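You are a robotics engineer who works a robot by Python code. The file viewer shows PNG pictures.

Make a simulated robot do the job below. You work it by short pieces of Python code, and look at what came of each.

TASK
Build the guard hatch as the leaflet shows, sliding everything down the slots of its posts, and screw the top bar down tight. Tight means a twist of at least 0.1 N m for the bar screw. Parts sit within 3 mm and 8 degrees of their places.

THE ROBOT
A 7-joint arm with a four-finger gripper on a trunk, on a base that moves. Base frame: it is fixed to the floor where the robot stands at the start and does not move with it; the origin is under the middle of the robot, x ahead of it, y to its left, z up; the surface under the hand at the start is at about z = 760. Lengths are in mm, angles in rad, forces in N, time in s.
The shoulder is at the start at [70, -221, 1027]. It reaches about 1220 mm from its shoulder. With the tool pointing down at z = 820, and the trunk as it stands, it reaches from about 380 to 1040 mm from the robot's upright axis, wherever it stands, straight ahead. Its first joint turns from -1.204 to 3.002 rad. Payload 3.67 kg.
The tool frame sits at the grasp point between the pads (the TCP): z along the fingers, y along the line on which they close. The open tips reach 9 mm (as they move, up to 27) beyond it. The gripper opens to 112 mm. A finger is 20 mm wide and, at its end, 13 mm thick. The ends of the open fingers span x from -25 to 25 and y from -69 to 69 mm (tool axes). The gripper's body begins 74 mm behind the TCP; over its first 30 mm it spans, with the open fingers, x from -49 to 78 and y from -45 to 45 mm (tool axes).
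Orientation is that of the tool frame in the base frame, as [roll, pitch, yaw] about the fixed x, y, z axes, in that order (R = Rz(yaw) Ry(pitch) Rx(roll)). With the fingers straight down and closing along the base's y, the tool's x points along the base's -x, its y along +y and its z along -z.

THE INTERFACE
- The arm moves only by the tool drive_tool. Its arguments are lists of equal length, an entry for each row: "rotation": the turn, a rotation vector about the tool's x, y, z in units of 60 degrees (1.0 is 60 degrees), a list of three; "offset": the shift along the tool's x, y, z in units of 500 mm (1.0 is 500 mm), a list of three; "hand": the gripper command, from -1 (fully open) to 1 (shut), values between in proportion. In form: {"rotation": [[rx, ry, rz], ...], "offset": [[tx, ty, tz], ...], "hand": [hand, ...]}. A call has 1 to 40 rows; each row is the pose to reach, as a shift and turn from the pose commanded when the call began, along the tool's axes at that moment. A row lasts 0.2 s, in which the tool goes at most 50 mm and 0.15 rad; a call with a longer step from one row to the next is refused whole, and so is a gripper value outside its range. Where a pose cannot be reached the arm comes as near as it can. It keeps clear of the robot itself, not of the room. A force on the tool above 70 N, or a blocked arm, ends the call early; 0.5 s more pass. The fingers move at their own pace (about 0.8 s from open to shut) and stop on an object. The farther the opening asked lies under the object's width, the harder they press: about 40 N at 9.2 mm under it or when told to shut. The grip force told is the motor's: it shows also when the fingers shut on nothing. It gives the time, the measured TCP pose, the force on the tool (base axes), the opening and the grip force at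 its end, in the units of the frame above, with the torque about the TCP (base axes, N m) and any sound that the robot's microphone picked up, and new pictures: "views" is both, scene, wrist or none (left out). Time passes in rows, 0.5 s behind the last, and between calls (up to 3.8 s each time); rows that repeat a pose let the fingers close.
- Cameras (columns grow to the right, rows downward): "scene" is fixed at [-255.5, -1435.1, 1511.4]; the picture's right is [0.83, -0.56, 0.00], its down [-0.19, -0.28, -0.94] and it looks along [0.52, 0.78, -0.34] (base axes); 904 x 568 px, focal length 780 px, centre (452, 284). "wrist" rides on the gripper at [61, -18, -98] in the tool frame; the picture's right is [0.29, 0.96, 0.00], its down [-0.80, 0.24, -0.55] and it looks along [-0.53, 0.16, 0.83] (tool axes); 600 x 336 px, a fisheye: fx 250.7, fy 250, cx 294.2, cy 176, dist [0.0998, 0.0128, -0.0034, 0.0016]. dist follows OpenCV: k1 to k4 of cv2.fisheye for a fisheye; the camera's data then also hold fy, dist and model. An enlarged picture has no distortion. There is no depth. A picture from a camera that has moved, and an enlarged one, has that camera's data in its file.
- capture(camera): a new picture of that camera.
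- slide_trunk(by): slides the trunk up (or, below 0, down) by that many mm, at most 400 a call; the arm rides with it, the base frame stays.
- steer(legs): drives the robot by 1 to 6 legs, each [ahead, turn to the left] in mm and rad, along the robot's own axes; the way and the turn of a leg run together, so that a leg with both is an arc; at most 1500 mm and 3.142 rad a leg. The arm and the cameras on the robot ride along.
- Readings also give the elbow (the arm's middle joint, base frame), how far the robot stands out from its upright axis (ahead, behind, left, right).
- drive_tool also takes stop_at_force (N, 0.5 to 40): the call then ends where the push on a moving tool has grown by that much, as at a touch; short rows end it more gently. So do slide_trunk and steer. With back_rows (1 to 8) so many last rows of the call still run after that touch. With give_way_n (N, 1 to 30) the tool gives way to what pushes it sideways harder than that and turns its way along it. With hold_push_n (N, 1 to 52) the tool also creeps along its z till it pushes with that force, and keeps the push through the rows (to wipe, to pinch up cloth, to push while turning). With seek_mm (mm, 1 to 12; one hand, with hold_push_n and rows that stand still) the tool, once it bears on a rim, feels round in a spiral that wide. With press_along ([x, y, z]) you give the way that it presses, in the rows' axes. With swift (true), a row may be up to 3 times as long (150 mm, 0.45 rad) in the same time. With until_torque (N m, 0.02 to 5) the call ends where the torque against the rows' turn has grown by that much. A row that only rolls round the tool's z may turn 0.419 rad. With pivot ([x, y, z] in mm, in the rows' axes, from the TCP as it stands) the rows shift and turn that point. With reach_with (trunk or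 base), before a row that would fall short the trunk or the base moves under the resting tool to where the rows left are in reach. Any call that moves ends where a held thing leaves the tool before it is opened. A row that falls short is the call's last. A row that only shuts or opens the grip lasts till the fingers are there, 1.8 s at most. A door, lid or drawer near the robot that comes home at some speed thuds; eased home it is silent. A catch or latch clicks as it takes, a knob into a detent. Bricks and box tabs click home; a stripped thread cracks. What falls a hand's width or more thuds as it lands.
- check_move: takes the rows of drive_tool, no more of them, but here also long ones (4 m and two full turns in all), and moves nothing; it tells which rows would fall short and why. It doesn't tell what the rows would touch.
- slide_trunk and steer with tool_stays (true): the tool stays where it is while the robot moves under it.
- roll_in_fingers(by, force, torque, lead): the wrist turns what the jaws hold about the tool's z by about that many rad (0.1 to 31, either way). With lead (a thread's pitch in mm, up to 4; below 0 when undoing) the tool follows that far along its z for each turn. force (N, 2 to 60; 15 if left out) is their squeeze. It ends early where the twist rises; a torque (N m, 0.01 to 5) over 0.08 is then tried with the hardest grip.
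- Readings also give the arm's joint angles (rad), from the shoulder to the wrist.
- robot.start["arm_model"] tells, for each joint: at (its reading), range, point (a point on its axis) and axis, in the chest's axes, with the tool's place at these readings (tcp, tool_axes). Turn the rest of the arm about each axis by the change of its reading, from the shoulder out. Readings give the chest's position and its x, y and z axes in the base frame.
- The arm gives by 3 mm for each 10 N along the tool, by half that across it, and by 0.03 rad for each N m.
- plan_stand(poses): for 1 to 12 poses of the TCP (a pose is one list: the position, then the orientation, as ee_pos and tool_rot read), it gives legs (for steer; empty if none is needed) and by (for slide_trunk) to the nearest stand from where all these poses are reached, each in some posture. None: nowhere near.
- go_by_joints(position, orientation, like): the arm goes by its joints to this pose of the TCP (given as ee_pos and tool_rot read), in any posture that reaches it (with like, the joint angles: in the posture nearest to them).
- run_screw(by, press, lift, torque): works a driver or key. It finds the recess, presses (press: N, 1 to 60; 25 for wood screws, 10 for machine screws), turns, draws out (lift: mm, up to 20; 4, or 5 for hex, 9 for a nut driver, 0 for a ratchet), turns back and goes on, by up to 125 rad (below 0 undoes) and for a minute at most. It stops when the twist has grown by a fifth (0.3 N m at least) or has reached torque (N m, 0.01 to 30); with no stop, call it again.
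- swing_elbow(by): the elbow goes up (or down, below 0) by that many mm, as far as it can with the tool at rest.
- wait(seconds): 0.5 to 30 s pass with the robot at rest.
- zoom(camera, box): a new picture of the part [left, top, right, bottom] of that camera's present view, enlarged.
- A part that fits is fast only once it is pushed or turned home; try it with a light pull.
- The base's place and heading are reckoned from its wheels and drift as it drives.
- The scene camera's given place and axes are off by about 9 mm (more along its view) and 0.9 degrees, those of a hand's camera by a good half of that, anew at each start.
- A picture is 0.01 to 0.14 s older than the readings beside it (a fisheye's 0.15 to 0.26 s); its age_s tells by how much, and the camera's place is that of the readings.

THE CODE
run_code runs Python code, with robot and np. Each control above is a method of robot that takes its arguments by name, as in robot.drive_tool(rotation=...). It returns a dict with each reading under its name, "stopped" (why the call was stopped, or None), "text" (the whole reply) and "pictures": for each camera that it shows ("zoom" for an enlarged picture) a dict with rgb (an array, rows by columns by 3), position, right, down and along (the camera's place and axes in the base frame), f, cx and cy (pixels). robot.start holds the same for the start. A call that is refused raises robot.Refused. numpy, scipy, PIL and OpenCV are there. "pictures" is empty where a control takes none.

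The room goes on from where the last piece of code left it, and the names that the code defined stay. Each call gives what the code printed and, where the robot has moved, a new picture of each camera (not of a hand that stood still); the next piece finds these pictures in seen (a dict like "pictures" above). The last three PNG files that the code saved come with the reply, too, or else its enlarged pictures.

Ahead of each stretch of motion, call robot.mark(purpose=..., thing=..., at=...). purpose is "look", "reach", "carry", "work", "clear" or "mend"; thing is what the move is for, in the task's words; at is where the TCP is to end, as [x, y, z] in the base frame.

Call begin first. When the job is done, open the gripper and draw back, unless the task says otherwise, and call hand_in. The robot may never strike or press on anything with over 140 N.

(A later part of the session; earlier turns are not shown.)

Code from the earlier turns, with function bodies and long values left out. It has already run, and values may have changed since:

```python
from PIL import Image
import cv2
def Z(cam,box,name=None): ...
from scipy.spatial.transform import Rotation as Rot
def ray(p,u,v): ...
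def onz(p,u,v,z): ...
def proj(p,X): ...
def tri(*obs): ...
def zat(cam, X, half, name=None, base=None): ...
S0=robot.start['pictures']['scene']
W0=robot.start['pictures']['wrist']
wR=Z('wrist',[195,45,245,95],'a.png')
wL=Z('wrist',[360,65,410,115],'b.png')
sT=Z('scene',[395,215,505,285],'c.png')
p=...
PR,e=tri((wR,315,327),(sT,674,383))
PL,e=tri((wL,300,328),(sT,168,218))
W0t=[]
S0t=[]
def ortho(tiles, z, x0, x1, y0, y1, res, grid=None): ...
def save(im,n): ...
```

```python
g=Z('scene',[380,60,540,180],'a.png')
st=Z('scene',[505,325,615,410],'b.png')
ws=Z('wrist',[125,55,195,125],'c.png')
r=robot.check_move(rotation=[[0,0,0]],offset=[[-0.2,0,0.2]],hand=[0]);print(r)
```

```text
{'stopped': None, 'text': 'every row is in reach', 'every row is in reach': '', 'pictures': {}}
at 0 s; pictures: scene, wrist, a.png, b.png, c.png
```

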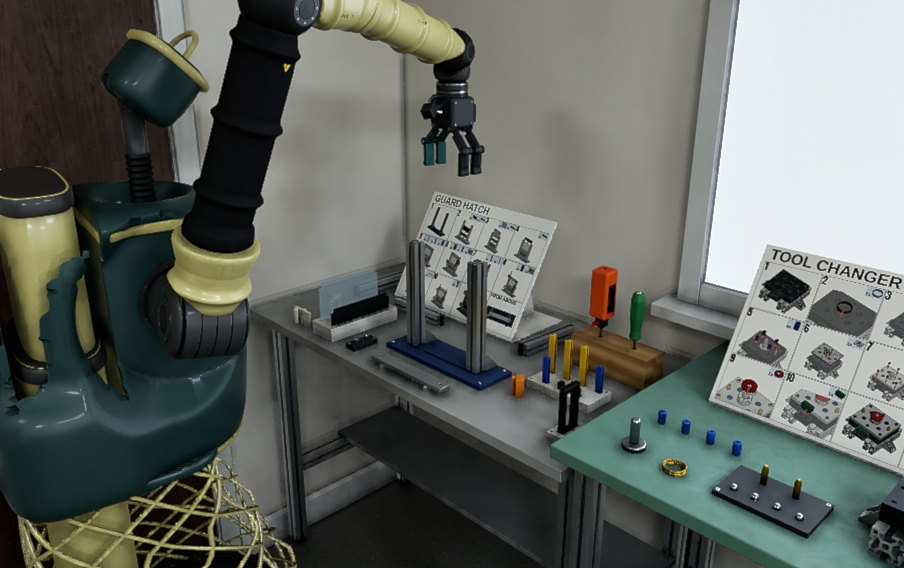

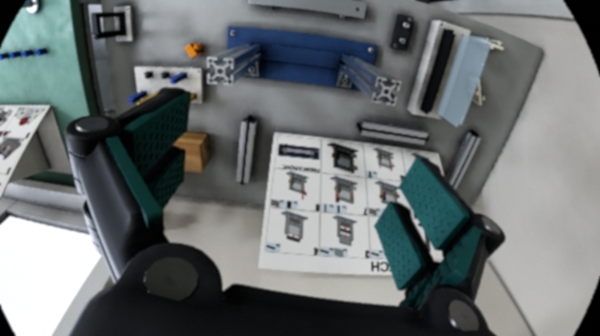

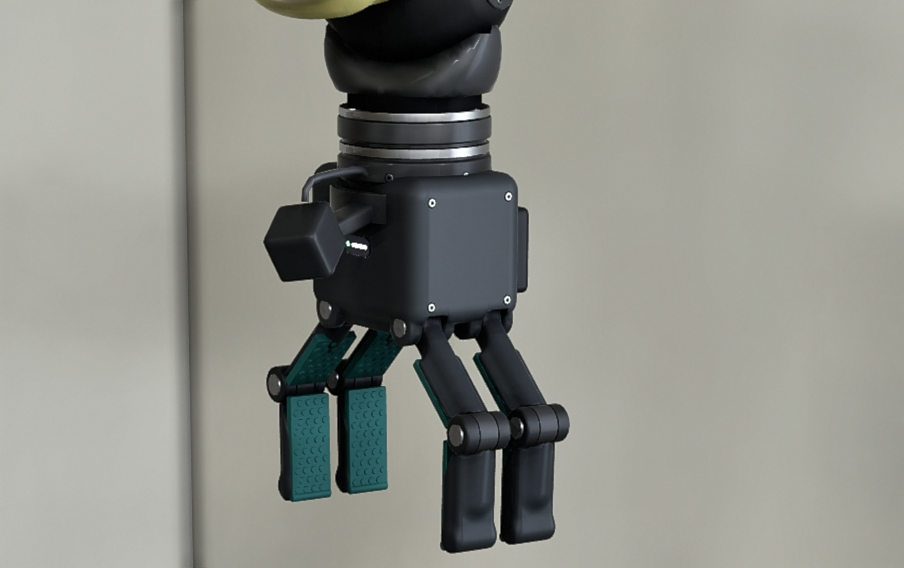

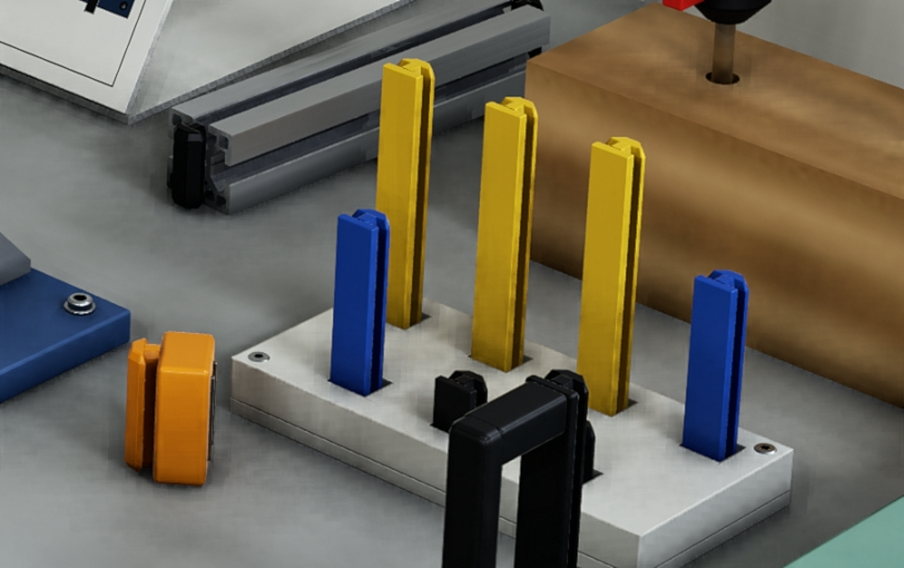

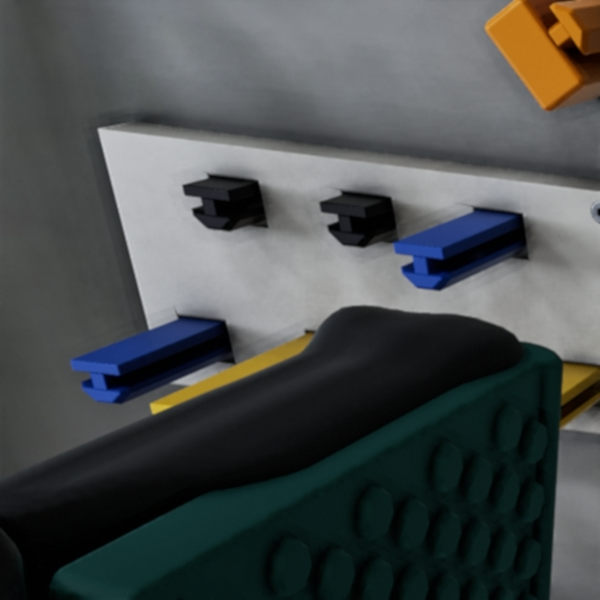

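```python
def Rm(rpy): return Rot.from_euler('xyz',rpy).as_matrix()
def plane_view(tiles,O,ea,eb,a0,a1,b0,b1,res,grid=None):
    # image right = ea, image down = eb
    if isinstance(tiles,dict): tiles=[tiles]
    A,B=np.meshgrid(np.arange(a0,a1,res),np.arange(b0,b1,res))
    P=np.array(O,float)+A.reshape(-1,1)*np.array(ea,float)+B.reshape(-1,1)*np.array(eb,float)
    out=np.zeros(A.shape+(3,),np.uint8); best=np.zeros(A.shape)
    for p in tiles:
        uv=proj(p,P).astype(np.float32); h,w=p['rgb'].shape[:2]
        u=uv[:,0].reshape(A.shape); v=uv[:,1].reshape(A.shape)
        m=np.minimum(np.minimum(u,w-1-u),np.minimum(v,h-1-v))
        if m.max()<=0: continue
        im=cv2.remap(p['rgb'],u,v,cv2.INTER_CUBIC)
        s=m>best; out[s]=im[s]; best[s]=m[s]
    if grid: out=addgrid(out,a0,a1,b0,b1,res,grid)
    return out
def addgrid(out,a0,a1,b0,b1,res,grid):
    ov=out.copy()
    ga=np.arange(np.ceil(a0/grid)*grid,a1,grid); gb=np.arange(np.ceil(b0/grid)*grid,b1,grid)
    for a in ga: c=int(round((a-a0)/res)); cv2.line(ov,(c,0),(c,out.shape[0]),(255,255,0),1)
    for b in gb: r=int(round((b-b0)/res)); cv2.line(ov,(0,r),(out.shape[1],r),(255,255,0),1)
    out=cv2.addWeighted(out,0.75,ov,0.25,0)
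    for a in ga: cv2.putText(out,'%g'%a,(int((a-a0)/res)+2,12),0,0.4,(255,80,80),1,cv2.LINE_AA)
    for b in gb: cv2.putText(out,'%g'%b,(2,int((b-b0)/res)-2),0,0.4,(255,80,80),1,cv2.LINE_AA)
    return out
def gam(im,g=0.6): return (255*(im/255.)**g).astype(np.uint8)
p0=np.array(robot.start['ee_pos']);R0=Rm(robot.start['tool_rot'])
print('cam in tool',R0.T@(W0['position']-p0), R0.T@W0['right'],R0.T@W0['down'],R0.T@W0['along'])
extra=[Z('wrist',[x,y,x+100,y+100]) for x in (340,420) for y in (150,235)]+[Z('wrist',[x,y,x+100,y+100]) for x in (60,130) for y in (80,160)]
a=plane_view(W0t+extra,p0+56*R0[:,1],R0[:,0],R0[:,2],-40,40,-55,25,0.125,5)
b=plane_view(W0t+extra,p0-56*R0[:,1],R0[:,0],R0[:,2],-40,40,-55,25,0.125,5)
save(gam(np.hstack([a,b])),'a.png')
eu=np.array([0.183,-0.983,0]);ev=np.array([0.983,0.183,0])
zt=1017
cR=onz(wR,315,327,zt);cL=onz(wL,300,328,zt);print(cR,cL,np.linalg.norm(cR-cL))
a=plane_view(wR,cR,eu,-ev,-20,20,-20,20,0.0625,5);b=plane_view(wL,cL,eu,-ev,-20,20,-20,20,0.0625,5)
save(np.hstack([b,a]),'b.png')
```

```text
cam in tool [ 60.61 -19.71 -96.95] [ 0.29  0.96 -0.  ] [-0.8   0.24 -0.55] [-0.53  0.16  0.83]
[ 630.8  -215.79 1017.  ] [ 597.83  -29.23 1017.  ] 189.4544131376979
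at 0 s; pictures: a.png, b.png
```

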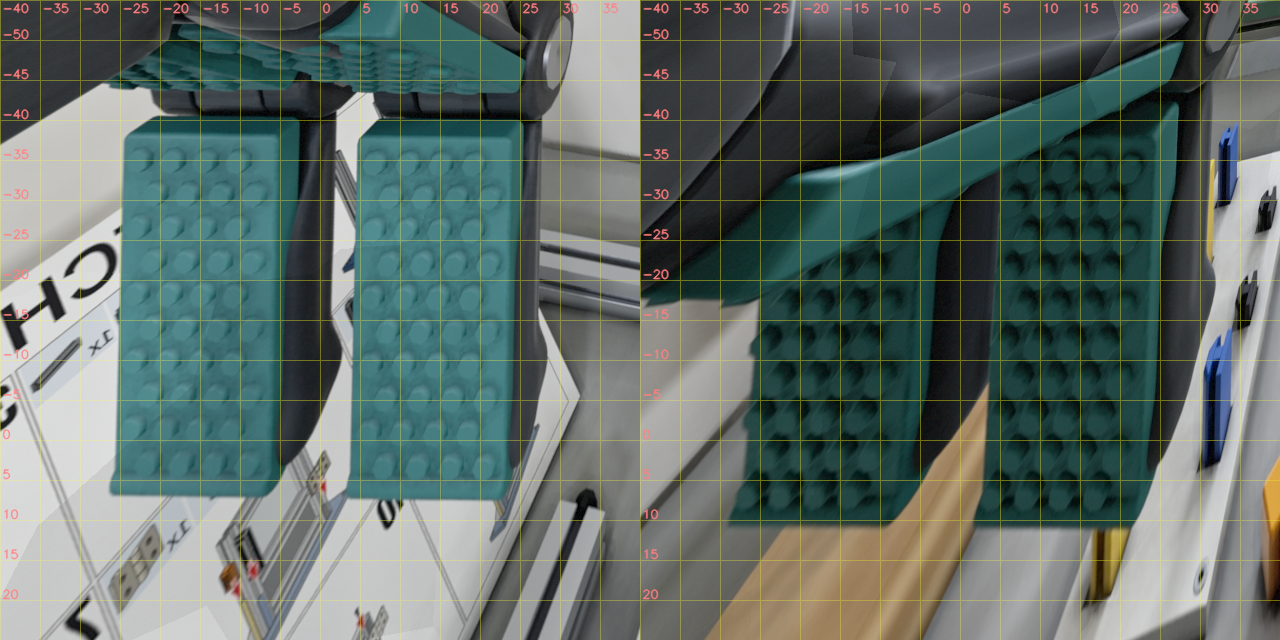

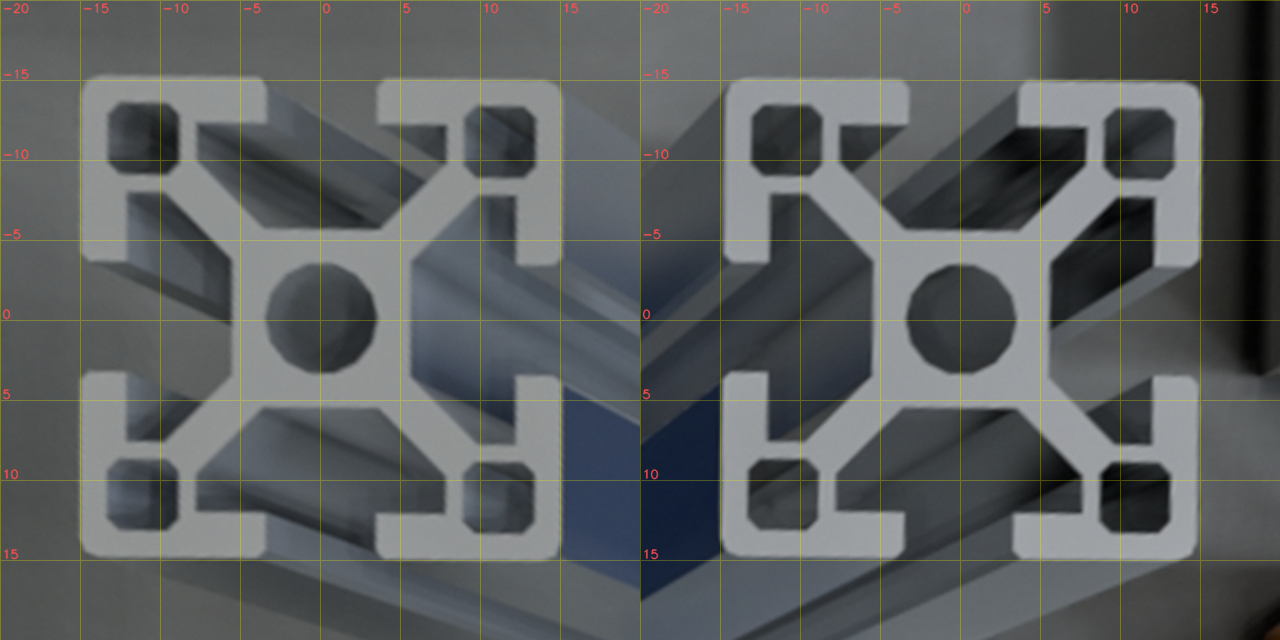

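```python
print('leaflet TR',tri((S0,558,222),(W0,259,268)))
print('leaflet BR',tri((S0,511,342),(W0,275,133)))
print('leaflet BL',onz(W0,440,152,762))
for nm,uv in dict(TL=(436,192)).items():
    for z in (960,980,1000): print(nm,onz(S0,*uv,z))
r1=Z('wrist',[210,108,290,188],'a.png')
r1s=Z('scene',[505,310,585,365],'b.png')
d=Z('scene',[565,255,675,375],'c.png')
```

```text
leaflet TR (array([ 930.72, -104.29, 1036.97]), [0.46, 0.46])
leaflet BR (array([ 790.76, -124.15,  775.13]), [4.48, 4.48])
leaflet BL [721.32 294.84 762.  ]
TL [1045.21  603.27  960.  ]
TL [998.03 529.33 980.  ]
TL [ 950.85  455.4  1000.  ]
at 0 s; pictures: a.png, b.png, c.png
```

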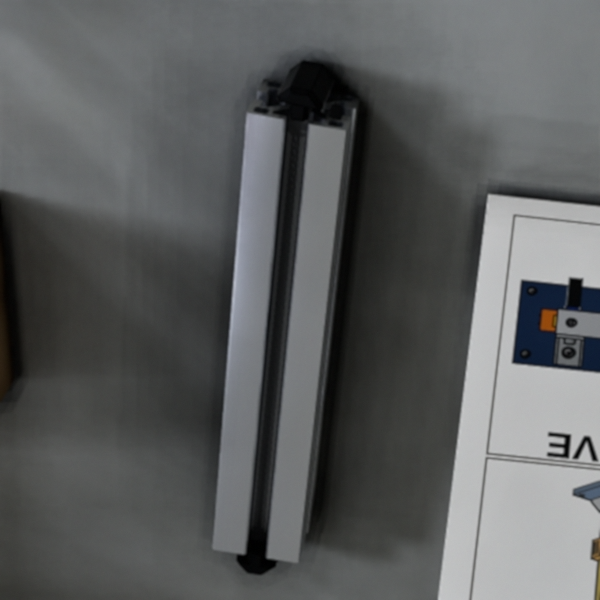

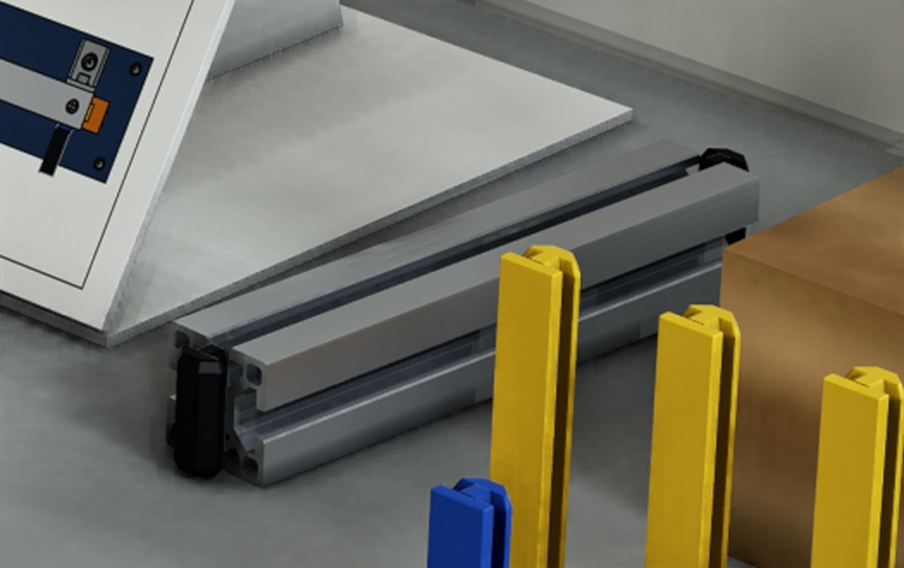

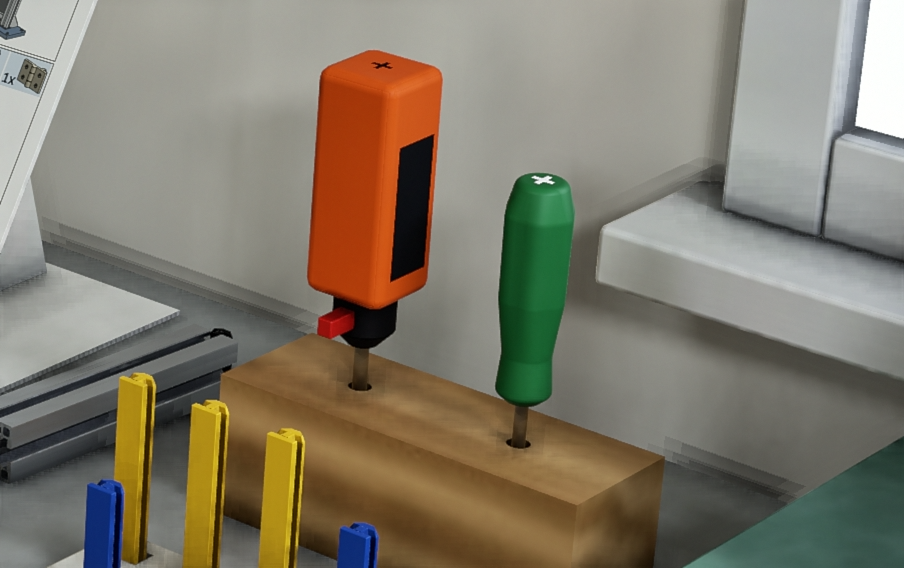

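```python
q=[(247,113),(346,128),(299,563),(213,550)]
for z in (785,790,795):
    c=np.array([onz(r1,*k,z) for k in q]);print(z,c.mean(0),[round(np.linalg.norm(c[i]-c[(i+1)%4]),1) for i in range(4)])
ax=(c[2]+c[3]-c[0]-c[1]);print(np.degrees(np.arctan2(ax[1],ax[0])))
print(tri((r1,247,113),(r1s,264,367)),tri((r1,346,128),(r1s,170,322)),tri((r1,213,550),(r1s,759,178)))
print('driver hole',[onz(d,360,387,z) for z in (810,820,830)],[onz(d,518,443,z) for z in (810,820,830)])
print('block corner',onz(d,221,372,820))

from scipy.spatial.transform import Slerp
from scipy.interpolate import CubicSpline, PchipInterpolator
def Rdown(yaw_deg): return Rm([np.pi,0,np.radians(yaw_deg)])
class St: pass
st=St(); st.p=np.array([622.4,-131.6,1200.6]); st.R=Rdown(180); st.hand=-1.0; st.last=robot.start; st.log=[]
def h_of(w): return float(np.clip(1-2*w/112.,-1,1))
def rows_for(P,Rs):
    off=[(st.R.T@(p-st.p)/500).tolist() for p in P]
    rot=[(Rot.from_matrix(st.R.T@R).as_rotvec()/np.radians(60)).tolist() for R in Rs]
    return rot,off
def path(wps,vmax=40,wmax=0.12,ease=True,blend=25,nmin=1):
    # wps: list of (p,R or None,hand or None); smooth corners; returns rows in the base frame
    Ps=[st.p.copy()];Rs=[st.R.copy()];Hs=[st.hand]
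    for w in wps:
        w=tuple(w)+(None,)*(3-len(w))
        Ps.append(np.array(w[0],float));Rs.append(Rs[-1] if w[1] is None else w[1]);Hs.append(Hs[-1] if w[2] is None else w[2])
    cost=[max(np.linalg.norm(Ps[i+1]-Ps[i])/vmax,Rot.from_matrix(Rs[i].T@Rs[i+1]).magnitude()/wmax,1e-3) for i in range(len(Ps)-1)]
    T=np.concatenate([[0],np.cumsum(cost)]);Ps=np.array(Ps)
    sl=Slerp(T,Rot.from_matrix(np.array(Rs)))
    def at(t): return np.array([np.interp(t,T,Ps[:,k]) for k in range(3)])
    tot=T[-1]
    if ease and tot>1.5:
        n=max(nmin,int(np.ceil(tot+1.5))); sp=np.minimum(1,np.minimum(np.arange(1,n+1),np.arange(n,0,-1))/2.5)
        while tot/sp.sum()>1.0001:
            n+=1; sp=np.minimum(1,np.minimum(np.arange(1,n+1),np.arange(n,0,-1))/2.5)
        ts=np.cumsum(sp)/sp.sum()*tot
    else:
        n=max(nmin,int(np.ceil(tot-1e-6))); ts=np.arange(1,n+1)/n*tot
    ts=np.minimum(ts,tot)
    b=blend/vmax; P=[]
    for t in ts:
        bb=min(b,t,tot-t)
        P.append(np.mean([at(s) for s in np.linspace(t-bb,t+bb,9)],0))
    return P,list(sl(ts).as_matrix()),[float(np.interp(t,T,Hs)) for t in ts]
def meas(r=None):
    r=r or st.last; return np.array(r['ee_pos']),Rm(r['tool_rot'])
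def report(r):
    p,R=meas(r); dR=Rot.from_matrix(R@st.R.T).as_rotvec()
    print('t=%.1f'%r['clock'],'stopped:',r['stopped'],'| pos',p,'err',p-st.p,'rot err(mrad)',dR*1000,'F',r['ft_force'],'M',r['moment'],'w',r['width'],'g',r['grasp_force'])
    known={'clock','ee_pos','tool_rot','ft_force','moment','width','grasp_force','joint angles','elbow','trunk travel left (down, up)','robot x, y, heading','stands out','chest position','chest axes'}
    ex=[l for l in r['text'].split('\n') if l.split(':')[0] not in known]
    print('   q',r['joint angles'],'elbow',r['elbow'],'chest',r['chest position'],ex)
def run_rows(P,Rs,H,views='none',check=True,**kw):
    rot,off=rows_for(P,Rs)
    assert len(P)<=40,len(P)
    if check:
        c=robot.check_move(rotation=rot,offset=off,hand=H)
        if 'every row is in reach' not in c['text']:
            print('CHECK:',c['text']); raise RuntimeError('not in reach')
    r=robot.drive_tool(rotation=rot,offset=off,hand=H,views=views,**kw)
    st.last=r; st.hand=H[-1]
    if r['stopped'] is None and not any(k in kw for k in('give_way_n','hold_push_n')):
        st.p=P[-1].copy(); st.R=Rs[-1].copy()
    else:
        st.p=meas(r)[0]; st.R=Rs[-1].copy(); print('   (commanded pose re-set to the reading)')
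    st.log.append((st.p.copy(),st.R.copy(),{k:v for k,v in r.items() if k!='pictures'}))
    report(r); return r
def go(wps,views='none',vmax=40,wmax=0.12,blend=25,ease=True,hold=0,nmin=1,**kw):
    P,Rs,H=path(wps,vmax,wmax,ease,blend,nmin)
    P+= [P[-1]]*hold; Rs+=[Rs[-1]]*hold; H+=[H[-1]]*hold
    return run_rows(P,Rs,H,views,**kw)
def grip(h,n=1,views='none'):
    return run_rows([st.p.copy()]*n,[st.R.copy()]*n,[h]*n,views,check=False)
def chk(wps):
    P=[np.array(w[0],float) for w in wps];Rs=[w[1] for w in wps]
    rot,off=rows_for(P,Rs); print(robot.check_move(rotation=rot,offset=off,hand=[st.hand]*len(P))['text'])
chk([([860,-178,1100],Rdown(184)),([860,-178,795],Rdown(184)),([860,-178,1100],Rdown(184)),([616,-135,1100],Rdown(100.3)),([616,-135,810],Rdown(100.3))])
```

```text
785 [ 863.76 -180.39  785.  ] [np.float64(29.6), np.float64(163.1), np.float64(29.9), np.float64(162.4)]
790 [ 860.82 -180.11  790.  ] [np.float64(29.3), np.float64(161.6), np.float64(29.6), np.float64(160.8)]
795 [ 857.87 -179.82  795.  ] [np.float64(29.0), np.float64(160.0), np.float64(29.3), np.float64(159.2)]
5.915100194898275
(array([ 775.03, -200.15,  798.32]), [4.04, 4.04]) (array([ 771.21, -171.75,  799.23]), [3.7, 3.7]) (array([ 930.57, -184.51,  801.16]), [3.08, 3.08])
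driver hole [array([ 921.51, -275.93,  810.  ]), array([ 904.73, -292.45,  820.  ]), array([ 887.95, -308.98,  830.  ])] [array([ 936.42, -363.55,  810.  ]), array([ 919.43, -378.83,  820.  ]), array([ 902.43, -394.11,  830.  ])]
block corner [ 862.49 -242.8   820.  ]
every row is in reach
at 0 s; pictures: scene, wrist
```

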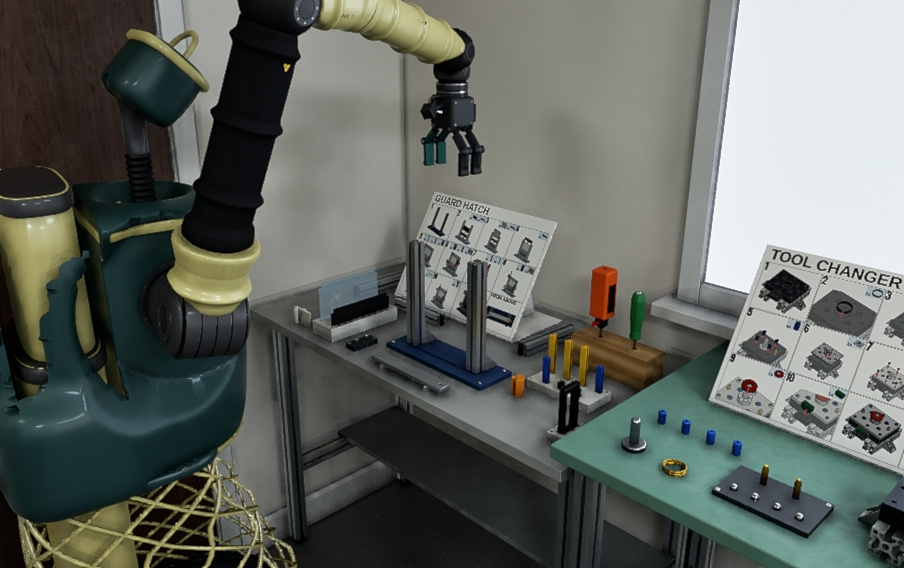

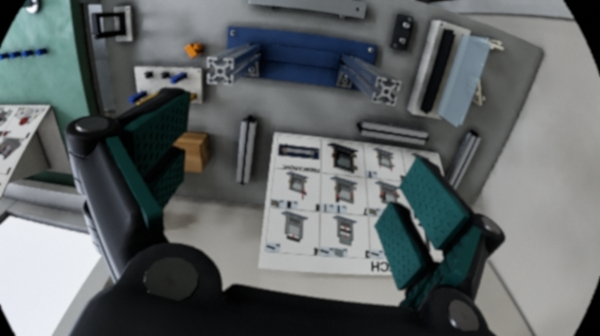

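```python
robot.mark(purpose='reach',thing='first rail',at=[873,-179,795])
r=go([([800,-180,1110],Rdown(185.9),h_of(56)),([868,-181,1010]),([872,-180,915])],views='both')
W1=r['pictures']['wrist'];S1=r['pictures']['scene']
p,R=meas();print('cam in tool',R.T@(W1['position']-p), R.T@W1['right'],R.T@W1['down'],R.T@W1['along'])
print('cam in cmd',st.R.T@(W1['position']-st.p))
```

```text
Traceback (most recent call last):
  File "code14", line 3, in <module>
    r=go([([800,-180,1110],Rdown(185.9),h_of(56)),([868,-181,1010]),([872,-180,915])],views='both')
  File "code13", line 68, in go
    P,Rs,H=path(wps,vmax,wmax,ease,blend,nmin)
           ~~~~^^^^^^^^^^^^^^^^^^^^^^^^^^^^^^^
  File "code13", line 26, in path
    cost=[max(np.linalg.norm(Ps[i+1]-Ps[i])/vmax,Rot.from_matrix(Rs[i].T@Rs[i+1]).magnitude()/wmax,1e-3) for i in range(len(Ps)-1)]
                                                                 ~~~~~~~^~~~~~~~
ValueError: matmul: Input operand 1 does not have enough dimensions (has 0, gufunc core with signature (n?,k),(k,m?)->(n?,m?) requires 1)
at 0 s; pictures: none, as the robot has not moved
```

```python
_path=path
def norm_w(w):
    return w if isinstance(w,tuple) else (w,)
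def path(wps,*a,**k): return _path([norm_w(w) for w in wps],*a,**k)
robot.mark(purpose='reach',thing='first rail',at=[873,-179,795])
r=go([([800,-180,1110],Rdown(185.9),h_of(56)),[868,-181,1010],[872,-180,915]],views='both')
W1=r['pictures']['wrist'];S1=r['pictures']['scene']
p,R=meas();print('cam in tool',R.T@(W1['position']-p), R.T@W1['right'],R.T@W1['down'],R.T@W1['along'])
print('cam in cmd',st.R.T@(W1['position']-st.p))
```

```text
t=3.1 stopped: None | pos [ 871.7 -177.9  913.6] err [-0.3  2.1 -1.4] rot err(mrad) [3.47 1.37 0.62] F [0.4, -0.3, 0.2] M [-0.02, 0.02, 0.01] w 55.8 g 0.0
   q [2.335, 0.197, 0.344, 1.408, -0.443, -1.028, 0.246] elbow [464.5, -312.4, 1355.8] chest [0.9, -0.8, 1027.8] ["joints allow a turn about the tool's z of: [3.142, -3.665]"]
cam in tool [ 61.18 -20.44 -98.31] [0.29 0.96 0.  ] [-0.8   0.24 -0.55] [-0.53  0.16  0.83]
cam in cmd [ 61.15 -18.71 -96.9 ]
at 3 s; pictures: scene, wrist
```

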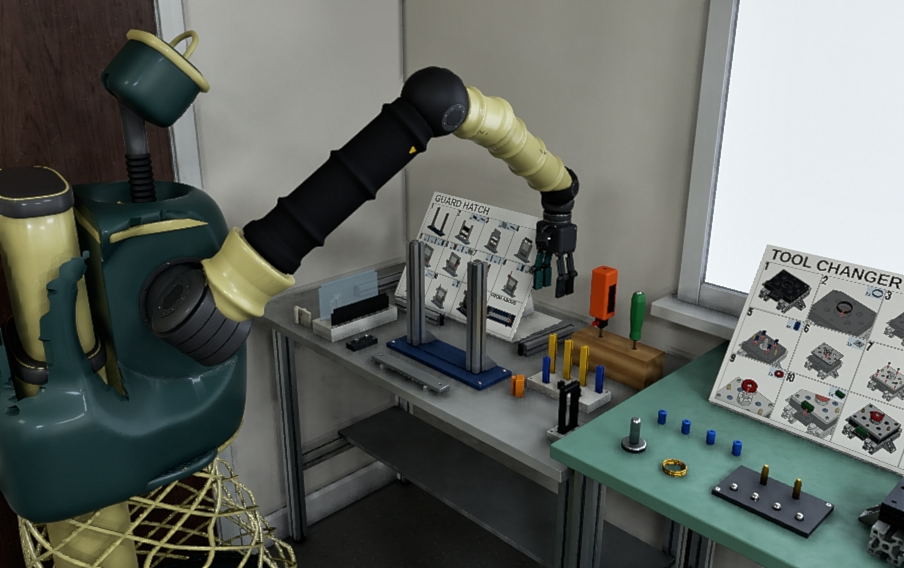

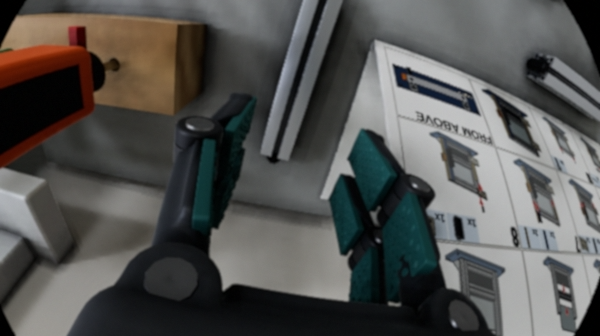

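```python
def tiles(cam='wrist',box=(0,0,600,336),size=100,step=84):
    out=[];W,H=(600,336) if cam=='wrist' else (904,568)
    sy=size if cam=='wrist' else int(size*568/904); sty=step if cam=='wrist' else int(step*568/904)
    xs=list(range(box[0],max(box[2]-size,box[0])+step,step)); ys=list(range(box[1],max(box[3]-sy,box[1])+sty,sty))
    for x in xs:
        for y in ys:
            x=min(x,W-size);y=min(y,H-sy)
            try: out.append(Z(cam,[x,y,x+size,y+sy]))
            except robot.Refused as e: print(e)
    return out
W1t=tiles(box=(0,0,600,290))
p1,R1=meas()
a=ortho(W1t,790,780,970,-230,-130,0.2,10); b=ortho(W0t,790,780,970,-230,-130,0.2,10)
save(np.hstack([a,b]),'a.png')
w=55.8
a=plane_view(W1t,p1+w/2*R1[:,1],R1[:,0],R1[:,2],-40,40,-45,35,0.125,5)
b=plane_view(W1t,p1-w/2*R1[:,1],R1[:,0],R1[:,2],-40,40,-45,35,0.125,5)
save(gam(np.hstack([a,b])),'b.png')
g1=Z('scene',[505,215,625,305],'c.png')
```

```text
at 3 s; pictures: a.png, b.png, c.png
```

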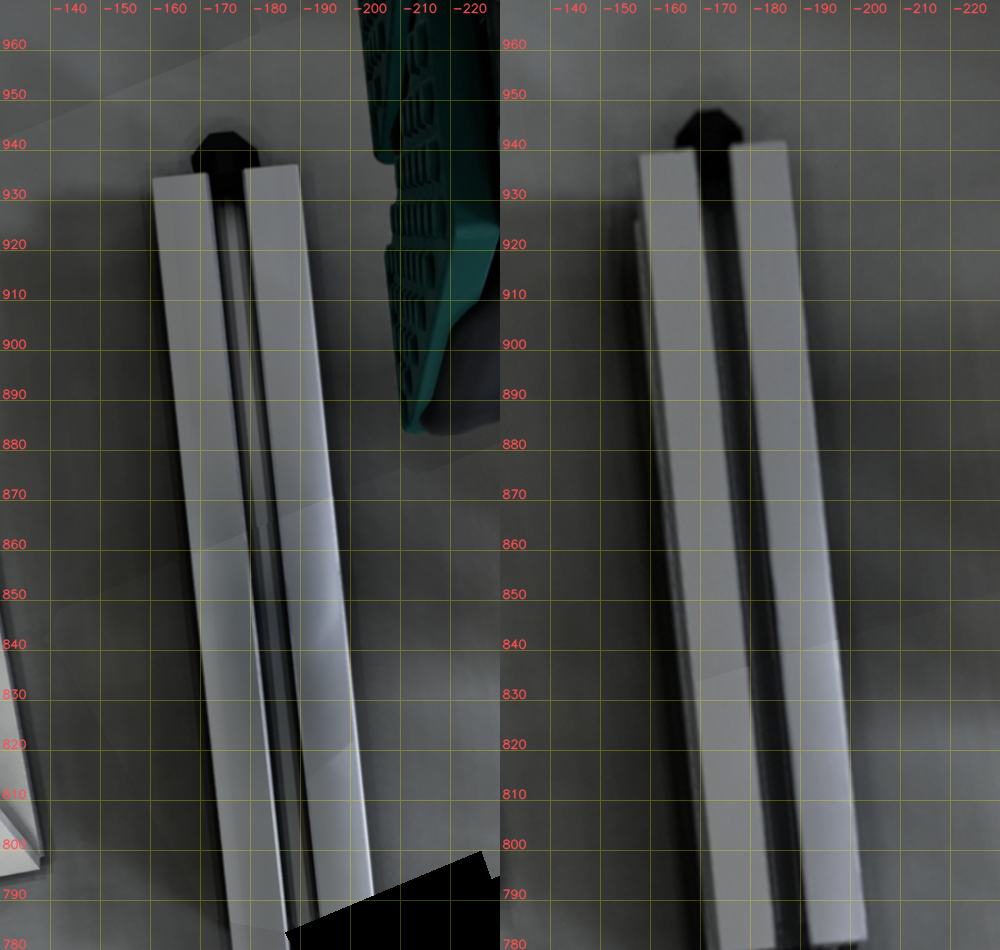

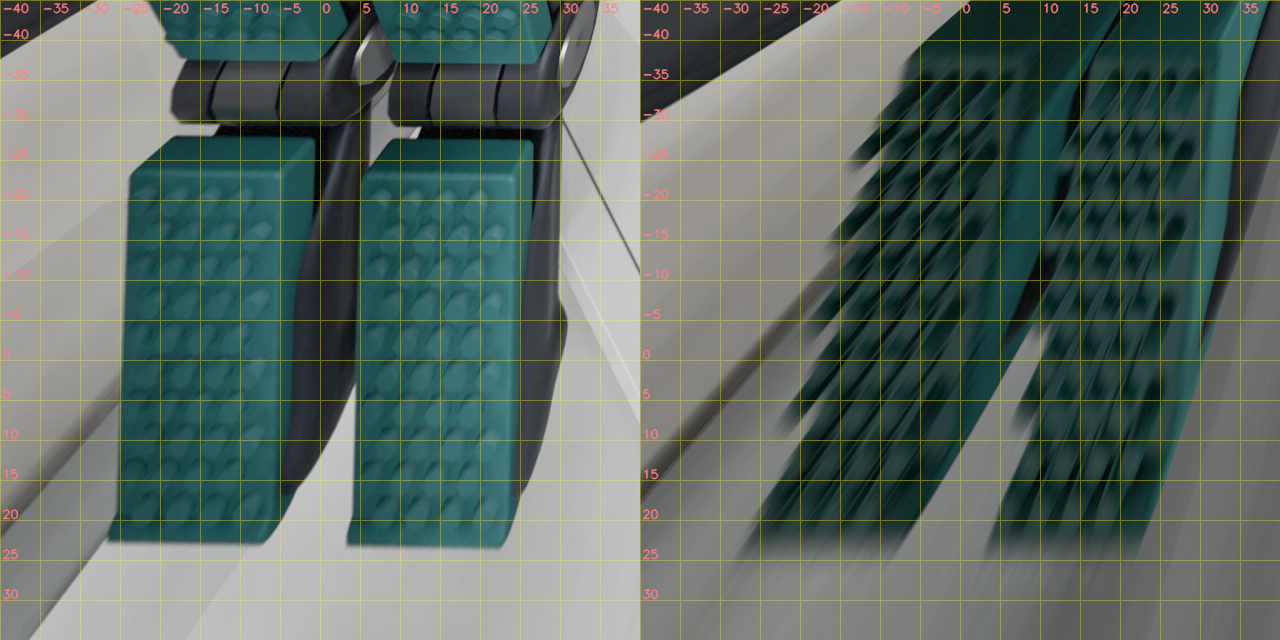

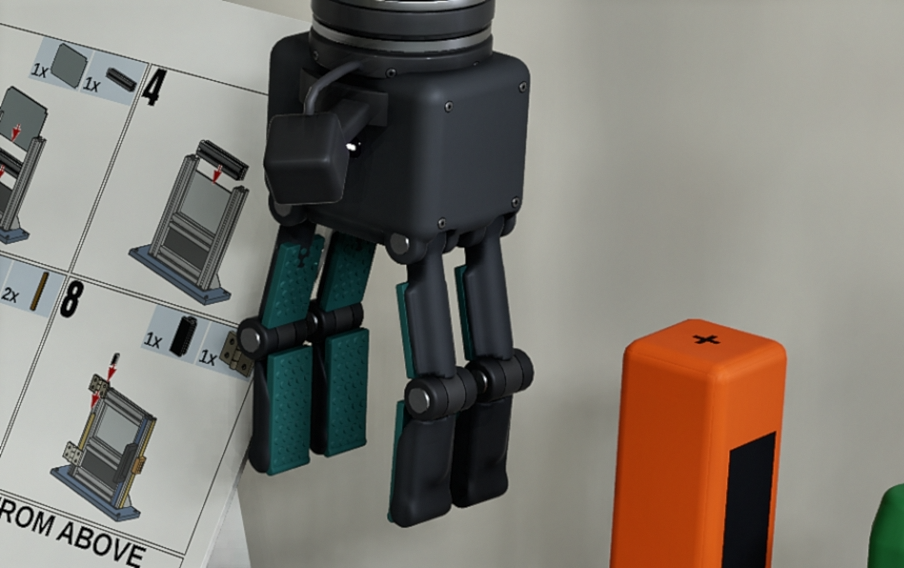

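```python
LO=np.array([797,-126,762.]); Lb=np.array([140,26,265.]); Lb/=np.linalg.norm(Lb)
La=-eu/np.linalg.norm(eu); La=La-Lb*(La@Lb); La/=np.linalg.norm(La)
# plane coords: a = to the right (negative on the board), b = down (negative on the board)
LP=dict(O=LO,ea=-La,eb=-Lb,a0=-440,a1=10,b0=-320,b1=10,res=0.3)
def lview(t,LP=LP): return plane_view(t,**LP)
L0=lview(W0t+extra);L1=lview(W1t);LS=lview(S0t)
save(cv2.resize(np.vstack([L0,L1,LS]),None,fx=0.4,fy=0.4,interpolation=cv2.INTER_AREA),'a.png')
sift=cv2.SIFT_create(6000)
def gray(im): 
    g=cv2.cvtColor(im,cv2.COLOR_RGB2GRAY).astype(np.float32)
    g=cv2.GaussianBlur(g,(0,0),1.0)
    m=cv2.GaussianBlur(g,(0,0),15)+5
    return np.clip(128+150*(g/m-1),0,255).astype(np.uint8)
def match(A,B):
    ka,da=sift.detectAndCompute(gray(A),None);kb,db=sift.detectAndCompute(gray(B),None)
    m=cv2.BFMatcher().knnMatch(da,db,k=2)
    m=[x for x,y in m if x.distance<0.8*y.distance and np.hypot(*np.subtract(ka[x.queryIdx].pt,kb[x.trainIdx].pt))<120]
    a=np.float32([ka[x.queryIdx].pt for x in m]);b=np.float32([kb[x.trainIdx].pt for x in m])
    Hm,inl=cv2.findHomography(a,b,cv2.RANSAC,2.0); inl=inl.ravel()>0
    e=cv2.perspectiveTransform(a[inl][None],Hm)[0]-b[inl]
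    print(len(m),inl.sum(),e.std(0),(b-a)[inl].mean(0)*0.3)
    return Hm
H1=match(L0,L1);HS=match(L0,LS)
```

```text
732 708 [0.37 0.39] [-1.26  5.91]
640 615 [0.41 0.49] [-17.08  -2.64]
at 3 s; pictures: a.png
```

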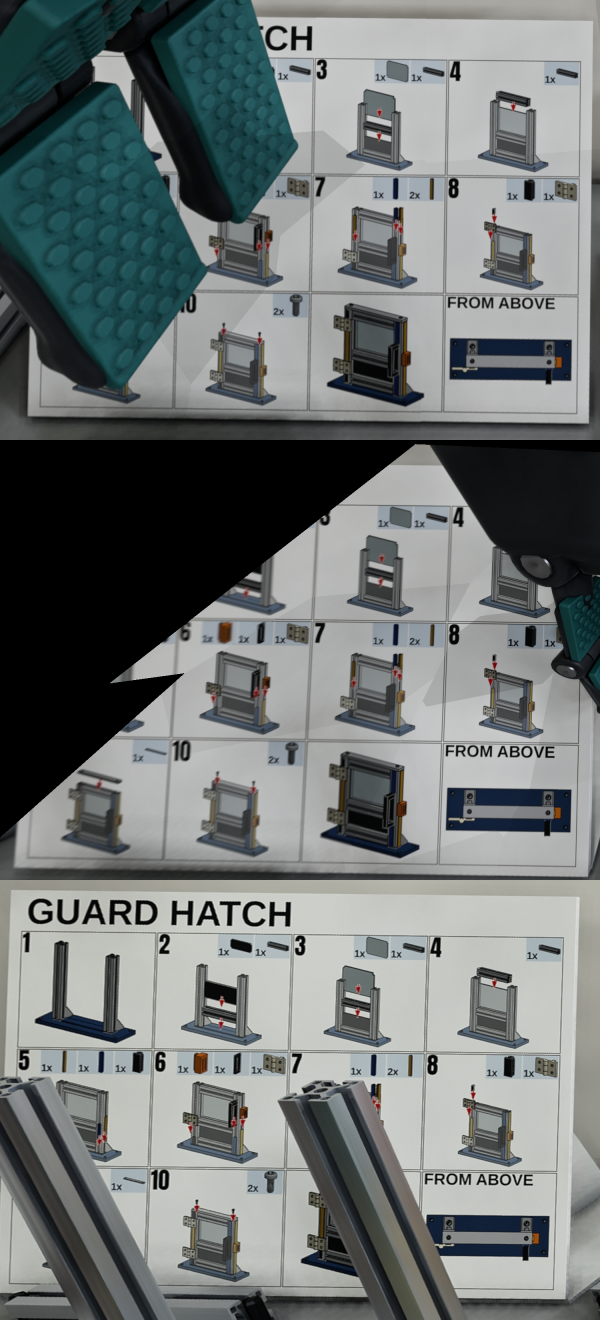

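```python
from scipy.optimize import least_squares
def campose(p):
    M=np.array([p['right'],p['down'],p['along']]).T
    U,_,Vt=np.linalg.svd(M); return np.array(p['position'],float),U@Vt
def cdir(p,X):   # direction in the camera's own axes towards world points, with the pose stored in p
    o,Rc=campose(p); d=(np.atleast_2d(X)-o)@Rc; return d/np.linalg.norm(d,axis=1,keepdims=True)
def pdir(p,u,v):
    d=np.array([(u-p['cx'])/p['f'],(v-p['cy'])/p['f'],1.]); return d/np.linalg.norm(d)
def lp3(uv,LP=LP): return LP['O']+np.outer(LP['a0']+uv[:,0]*LP['res'],LP['ea'])+np.outer(LP['b0']+uv[:,1]*LP['res'],LP['eb'])
k0,d0=sift.detectAndCompute(gray(L0),None); kS,dS=sift.detectAndCompute(gray(LS),None)
REFuv=np.vstack([np.float32([k.pt for k in k0]),cv2.perspectiveTransform(np.float32([k.pt for k in kS])[None],np.linalg.inv(HS))[0]])
REFd=[d0,dS]; REFoff=[0,len(k0)]
def leaf_obs(t,n=40,L=None):
    B=lview(t) if L is None else L
    kb,db=sift.detectAndCompute(gray(B),None)
    if db is None or len(kb)<10: return None
    A=[];Bq=[]
    for dd,o in zip(REFd,REFoff):
        for x,y in cv2.BFMatcher().knnMatch(db,dd,k=2):
            if x.distance<0.8*y.distance and np.hypot(*(REFuv[o+x.trainIdx]-kb[x.queryIdx].pt))<120:
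                A.append(REFuv[o+x.trainIdx]);Bq.append(kb[x.queryIdx].pt)
    if len(A)<20: return None
    A=np.float32(A);Bq=np.float32(Bq)
    Hm,inl=cv2.findHomography(A,Bq,cv2.RANSAC,1.5); inl=inl.ravel()>0
    if inl.sum()<20: return None
    A=A[inl];Bq=Bq[inl]
    # cluster into a few averaged observations
    k=min(n,len(A)//6)
    _,lab,_=cv2.kmeans(A,k,None,(3,20,0.5),2,cv2.KMEANS_PP_CENTERS);lab=lab.ravel()
    a=np.array([A[lab==i].mean(0) for i in range(k)]);res=Bq-cv2.perspectiveTransform(A[None],Hm)[0]
    b=cv2.perspectiveTransform(a[None],Hm)[0]+np.array([res[lab==i].mean(0) for i in range(k)])
    print('leaflet matches',inl.sum(),'rms px',res.std(0))
    return cdir(W0,lp3(a)),cdir(t[0],lp3(b))
V={}
def addview(name,t,cam='wrist',r=None,leaf=True,cmd=None):
    r=r or st.last
    V[name]=dict(cam=cam,G=campose(t[0]),tiles=t,leaf=leaf_obs(t) if leaf else None,pts={},ee=meas(r),cmd=cmd or (st.p.copy(),st.R.copy()),q=r['joint angles'],chest=r['chest position'])
addview('W0',W0t+extra,r=robot.start,leaf=False,cmd=(np.array([622.4,-131.6,1200.6]),Rdown(180)));addview('W1',W1t);addview('S',S0t,'scene')
def addpt(view,name,p,u,v): V[view]['pts'][name]=pdir(p,u,v)
def addpt3(view,name,X): V[view]['pts'][name]=cdir(V[view]['tiles'][0],X)[0]
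addpt('W0','PR',wR,315,327);addpt('W0','PL',wL,300,328);addpt('S','PR',sT,674,383);addpt('S','PL',sT,168,218)
addpt('W0','r1a',r1,247,113);addpt('S','r1a',r1s,264,367);addpt('W0','r1b',r1,346,128);addpt('S','r1b',r1s,170,322)
addpt('W0','r1c',r1,213,550);addpt('S','r1c',r1s,759,178);addpt3('W1','r1c',[937.2,-189.6,790])
addpt('W0','r1d',r1,299,563);addpt3('W1','r1d',[934.4,-160.4,790])
def BA(sig_t=0.6,sig_r=0.002,verbose=True,extra_res=None):
    names=list(V);wn=[n for n in names if V[n]['cam']=='wrist']
    cnt={}
    for n in names:
        for k in V[n]['pts']: cnt.setdefault(k,[]).append(n)
    pn=[k for k in cnt if len(cnt[k])>=2]
    X0=[]
    for k in pn:
        A=np.zeros((3,3));b=np.zeros(3)
        for n in cnt[k]:
            o,Rc=V[n]['G'];d=Rc@V[n]['pts'][k];M=np.eye(3)-np.outer(d,d);A+=M;b+=M@o
        X0.append(np.linalg.solve(A,b))
    nL=np.cross(La,Lb)
    def unpack(x):
        D=x[:6];Sd=x[6:12];pl=x[12:15];C={}
        RD=Rot.from_rotvec(D[3:]).as_matrix()
        for i,n in enumerate(wn):
            e=x[15+6*i:21+6*i];o,Rc=V[n]['G']
            C[n]=(o+Rc@D[:3]+e[:3],Rot.from_rotvec(e[3:]).as_matrix()@Rc@RD)
        o,Rc=V['S']['G'];C['S']=(o+Rc@Sd[:3],Rc@Rot.from_rotvec(Sd[3:]).as_matrix())
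        P=dict(zip(pn,x[15+6*len(wn):].reshape(-1,3)))
        return D,Sd,pl,C,P
    def f(x,split=False):
        D,Sd,pl,C,P=unpack(x);out={}
        out['prior']=np.concatenate([D[:3]/3.5,D[3:]/0.007,Sd[:3]/9,Sd[3:]/0.015])
        e=x[15:15+6*len(wn)].reshape(-1,6);out['view']=np.concatenate([e[:,:3].ravel()/sig_t,e[:,3:].ravel()/sig_r])
        n_=nL+pl[0]*La+pl[1]*Lb;O=LO+pl[2]*nL
        for n in names:
            o,Rc=C[n]
            if V[n]['leaf'] is not None:
                a,b=V[n]['leaf'];o0,R0_=C['W0'];d=a@R0_.T
                X=o0+d*(((O-o0)@n_)/(d@n_))[:,None]
                c=(X-o)@Rc;dist=np.linalg.norm(c,axis=1,keepdims=True)
                out['leaf'+n]=((c/dist-b)*dist/0.12).ravel()
            rr=[]
            for k,b in V[n]['pts'].items():
                if k in P:
                    c=(P[k]-o)@Rc;dist=np.linalg.norm(c)
                    rr.append((c/dist-b)*dist/(0.35 if n=='S' else 0.2))
            if rr: out['pts'+n]=np.concatenate(rr)
        if extra_res: out['extra']=extra_res(D,C,P)
        return out if split else np.concatenate(list(out.values()))
    x0=np.concatenate([np.zeros(15+6*len(wn)),np.ravel(X0)])
    s=least_squares(f,x0,x_scale='jac',loss='soft_l1',f_scale=2.0)
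    D,Sd,pl,C,P=unpack(s.x);sd=np.sqrt(np.diag(np.linalg.inv(s.jac.T@s.jac)))
    if verbose:
        print('D',D[:3],D[3:]*1000,'+-',sd[:3],sd[3:6]*1000);print('S',Sd[:3],Sd[3:]*1000,'plane',pl)
        print({k:round(float(np.sqrt(np.mean(v**2))),2) for k,v in f(s.x,True).items()})
        for i,n in enumerate(wn): print(n,'corr',s.x[15+6*i:18+6*i],s.x[18+6*i:21+6*i]*1000,'| ee-cmd',V[n]['ee'][0]-V[n]['cmd'][0])
        for j,k in enumerate(pn): print(k,P[k],'+-',sd[15+6*len(wn)+3*j:][:3])
    return dict(D=D,Sd=Sd,pl=pl,C=C,P=P)
B=BA()
print(np.linalg.norm(B['P']['PL']-B['P']['PR']),np.linalg.norm(B['P']['r1a']-B['P']['r1c']))
```

```text
leaflet matches 1129 rms px [0.39 0.38]
leaflet matches 4504 rms px [0.13 0.15]
D [-2.25  0.66  1.57] [11.07 -3.45  1.84] +- [3.43 3.34 3.36] [3.   2.62 4.81]
S [-8.91 -6.77  0.42] [-10.2   11.57   1.66] plane [-0.01 -0.03 -3.58]
{'prior': 0.71, 'view': 0.36, 'ptsW0': 0.62, 'leafW1': 0.31, 'ptsW1': 1.0, 'leafS': 0.22, 'ptsS': 0.6}
W0 corr [-0.15 -0.39 -0.11] [ 0.45 -0.28  0.31] | ee-cmd [0. 0. 0.]
W1 corr [0.18 0.36 0.09] [-0.91  0.85 -0.58] | ee-cmd [-0.3  2.1 -1.4]
PR [ 629.93 -219.66 1014.12] +- [3.37 3.46 3.47]
PL [ 597.26  -32.66 1015.02] +- [3.45 3.45 3.62]
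r1a [ 779.63 -208.06  785.88] +- [3.51 3.58 3.61]
r1b [ 775.87 -179.03  786.34] +- [3.51 3.58 3.62]
r1c [ 938.34 -192.36  786.31] +- [3.57 3.56 3.68]
r1d [ 936.5  -162.81  784.57] +- [3.65 3.55 3.88]
189.83750636146442 159.48678234642173
at 3 s; pictures: none, as the robot has not moved
```

```python
Rct0=R0.T@campose(W0)[1]; Rct1=R1.T@campose(W1)[1]
print(Rot.from_matrix(Rct0.T@Rct1).as_rotvec()*1000)
Rct=Rot.from_matrix([Rct0,Rct1]).mean().as_matrix()@Rot.from_rotvec(B['D'][3:]).as_matrix()
ob=[((-26.2,56,6.7),(-25,56,9)),((3.4,56,7.1),(5,56,9)),((-28.9,-56,10.6),(-25,-56,9)),((1.7,-56,10.8),(5,-56,9))]
dirs=[cdir(W0,p0+R0@np.array(a))[0] for a,b in ob]
def f(x):
    R_=Rct@Rot.from_rotvec(x[3:]).as_matrix();out=[]
    for d_,(a,b) in zip(dirs,ob):
        c=(np.array(b)-x[:3])@R_;out.append((c-d_*np.linalg.norm(c))/0.2)
    out.append(x[3:]/np.array([.003,.003,.005]));return np.concatenate(out)
s=least_squares(f,[61,-18,-98,0,0,0]);print(s.x[:3],s.x[3:]*1000,s.fun)
tip=[Z('wrist',[165,75,205,115]),Z('wrist',[160,130,200,170]),Z('wrist',[392,148,432,188]),Z('wrist',[365,192,405,232])] if False else None
a=plane_view(W0t+extra,p0+56*R0[:,1],R0[:,0],R0[:,2],-35,30,-5,15,0.05,5)
b=plane_view(W0t+extra,p0-56*R0[:,1],R0[:,0],R0[:,2],-35,30,-5,15,0.05,5)
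save(gam(np.vstack([a,b])),'a.png')
```

```text
[ 0.5  -0.37  0.27]
[ 61.71 -19.6  -97.06] [ 0.11 -0.09 -2.97] [-0.14 -0.04  0.05  0.14 -0.19 -0.05  0.    0.23 -0.   -0.    0.01  0.    0.04 -0.03 -0.59]
at 3 s; pictures: a.png
```

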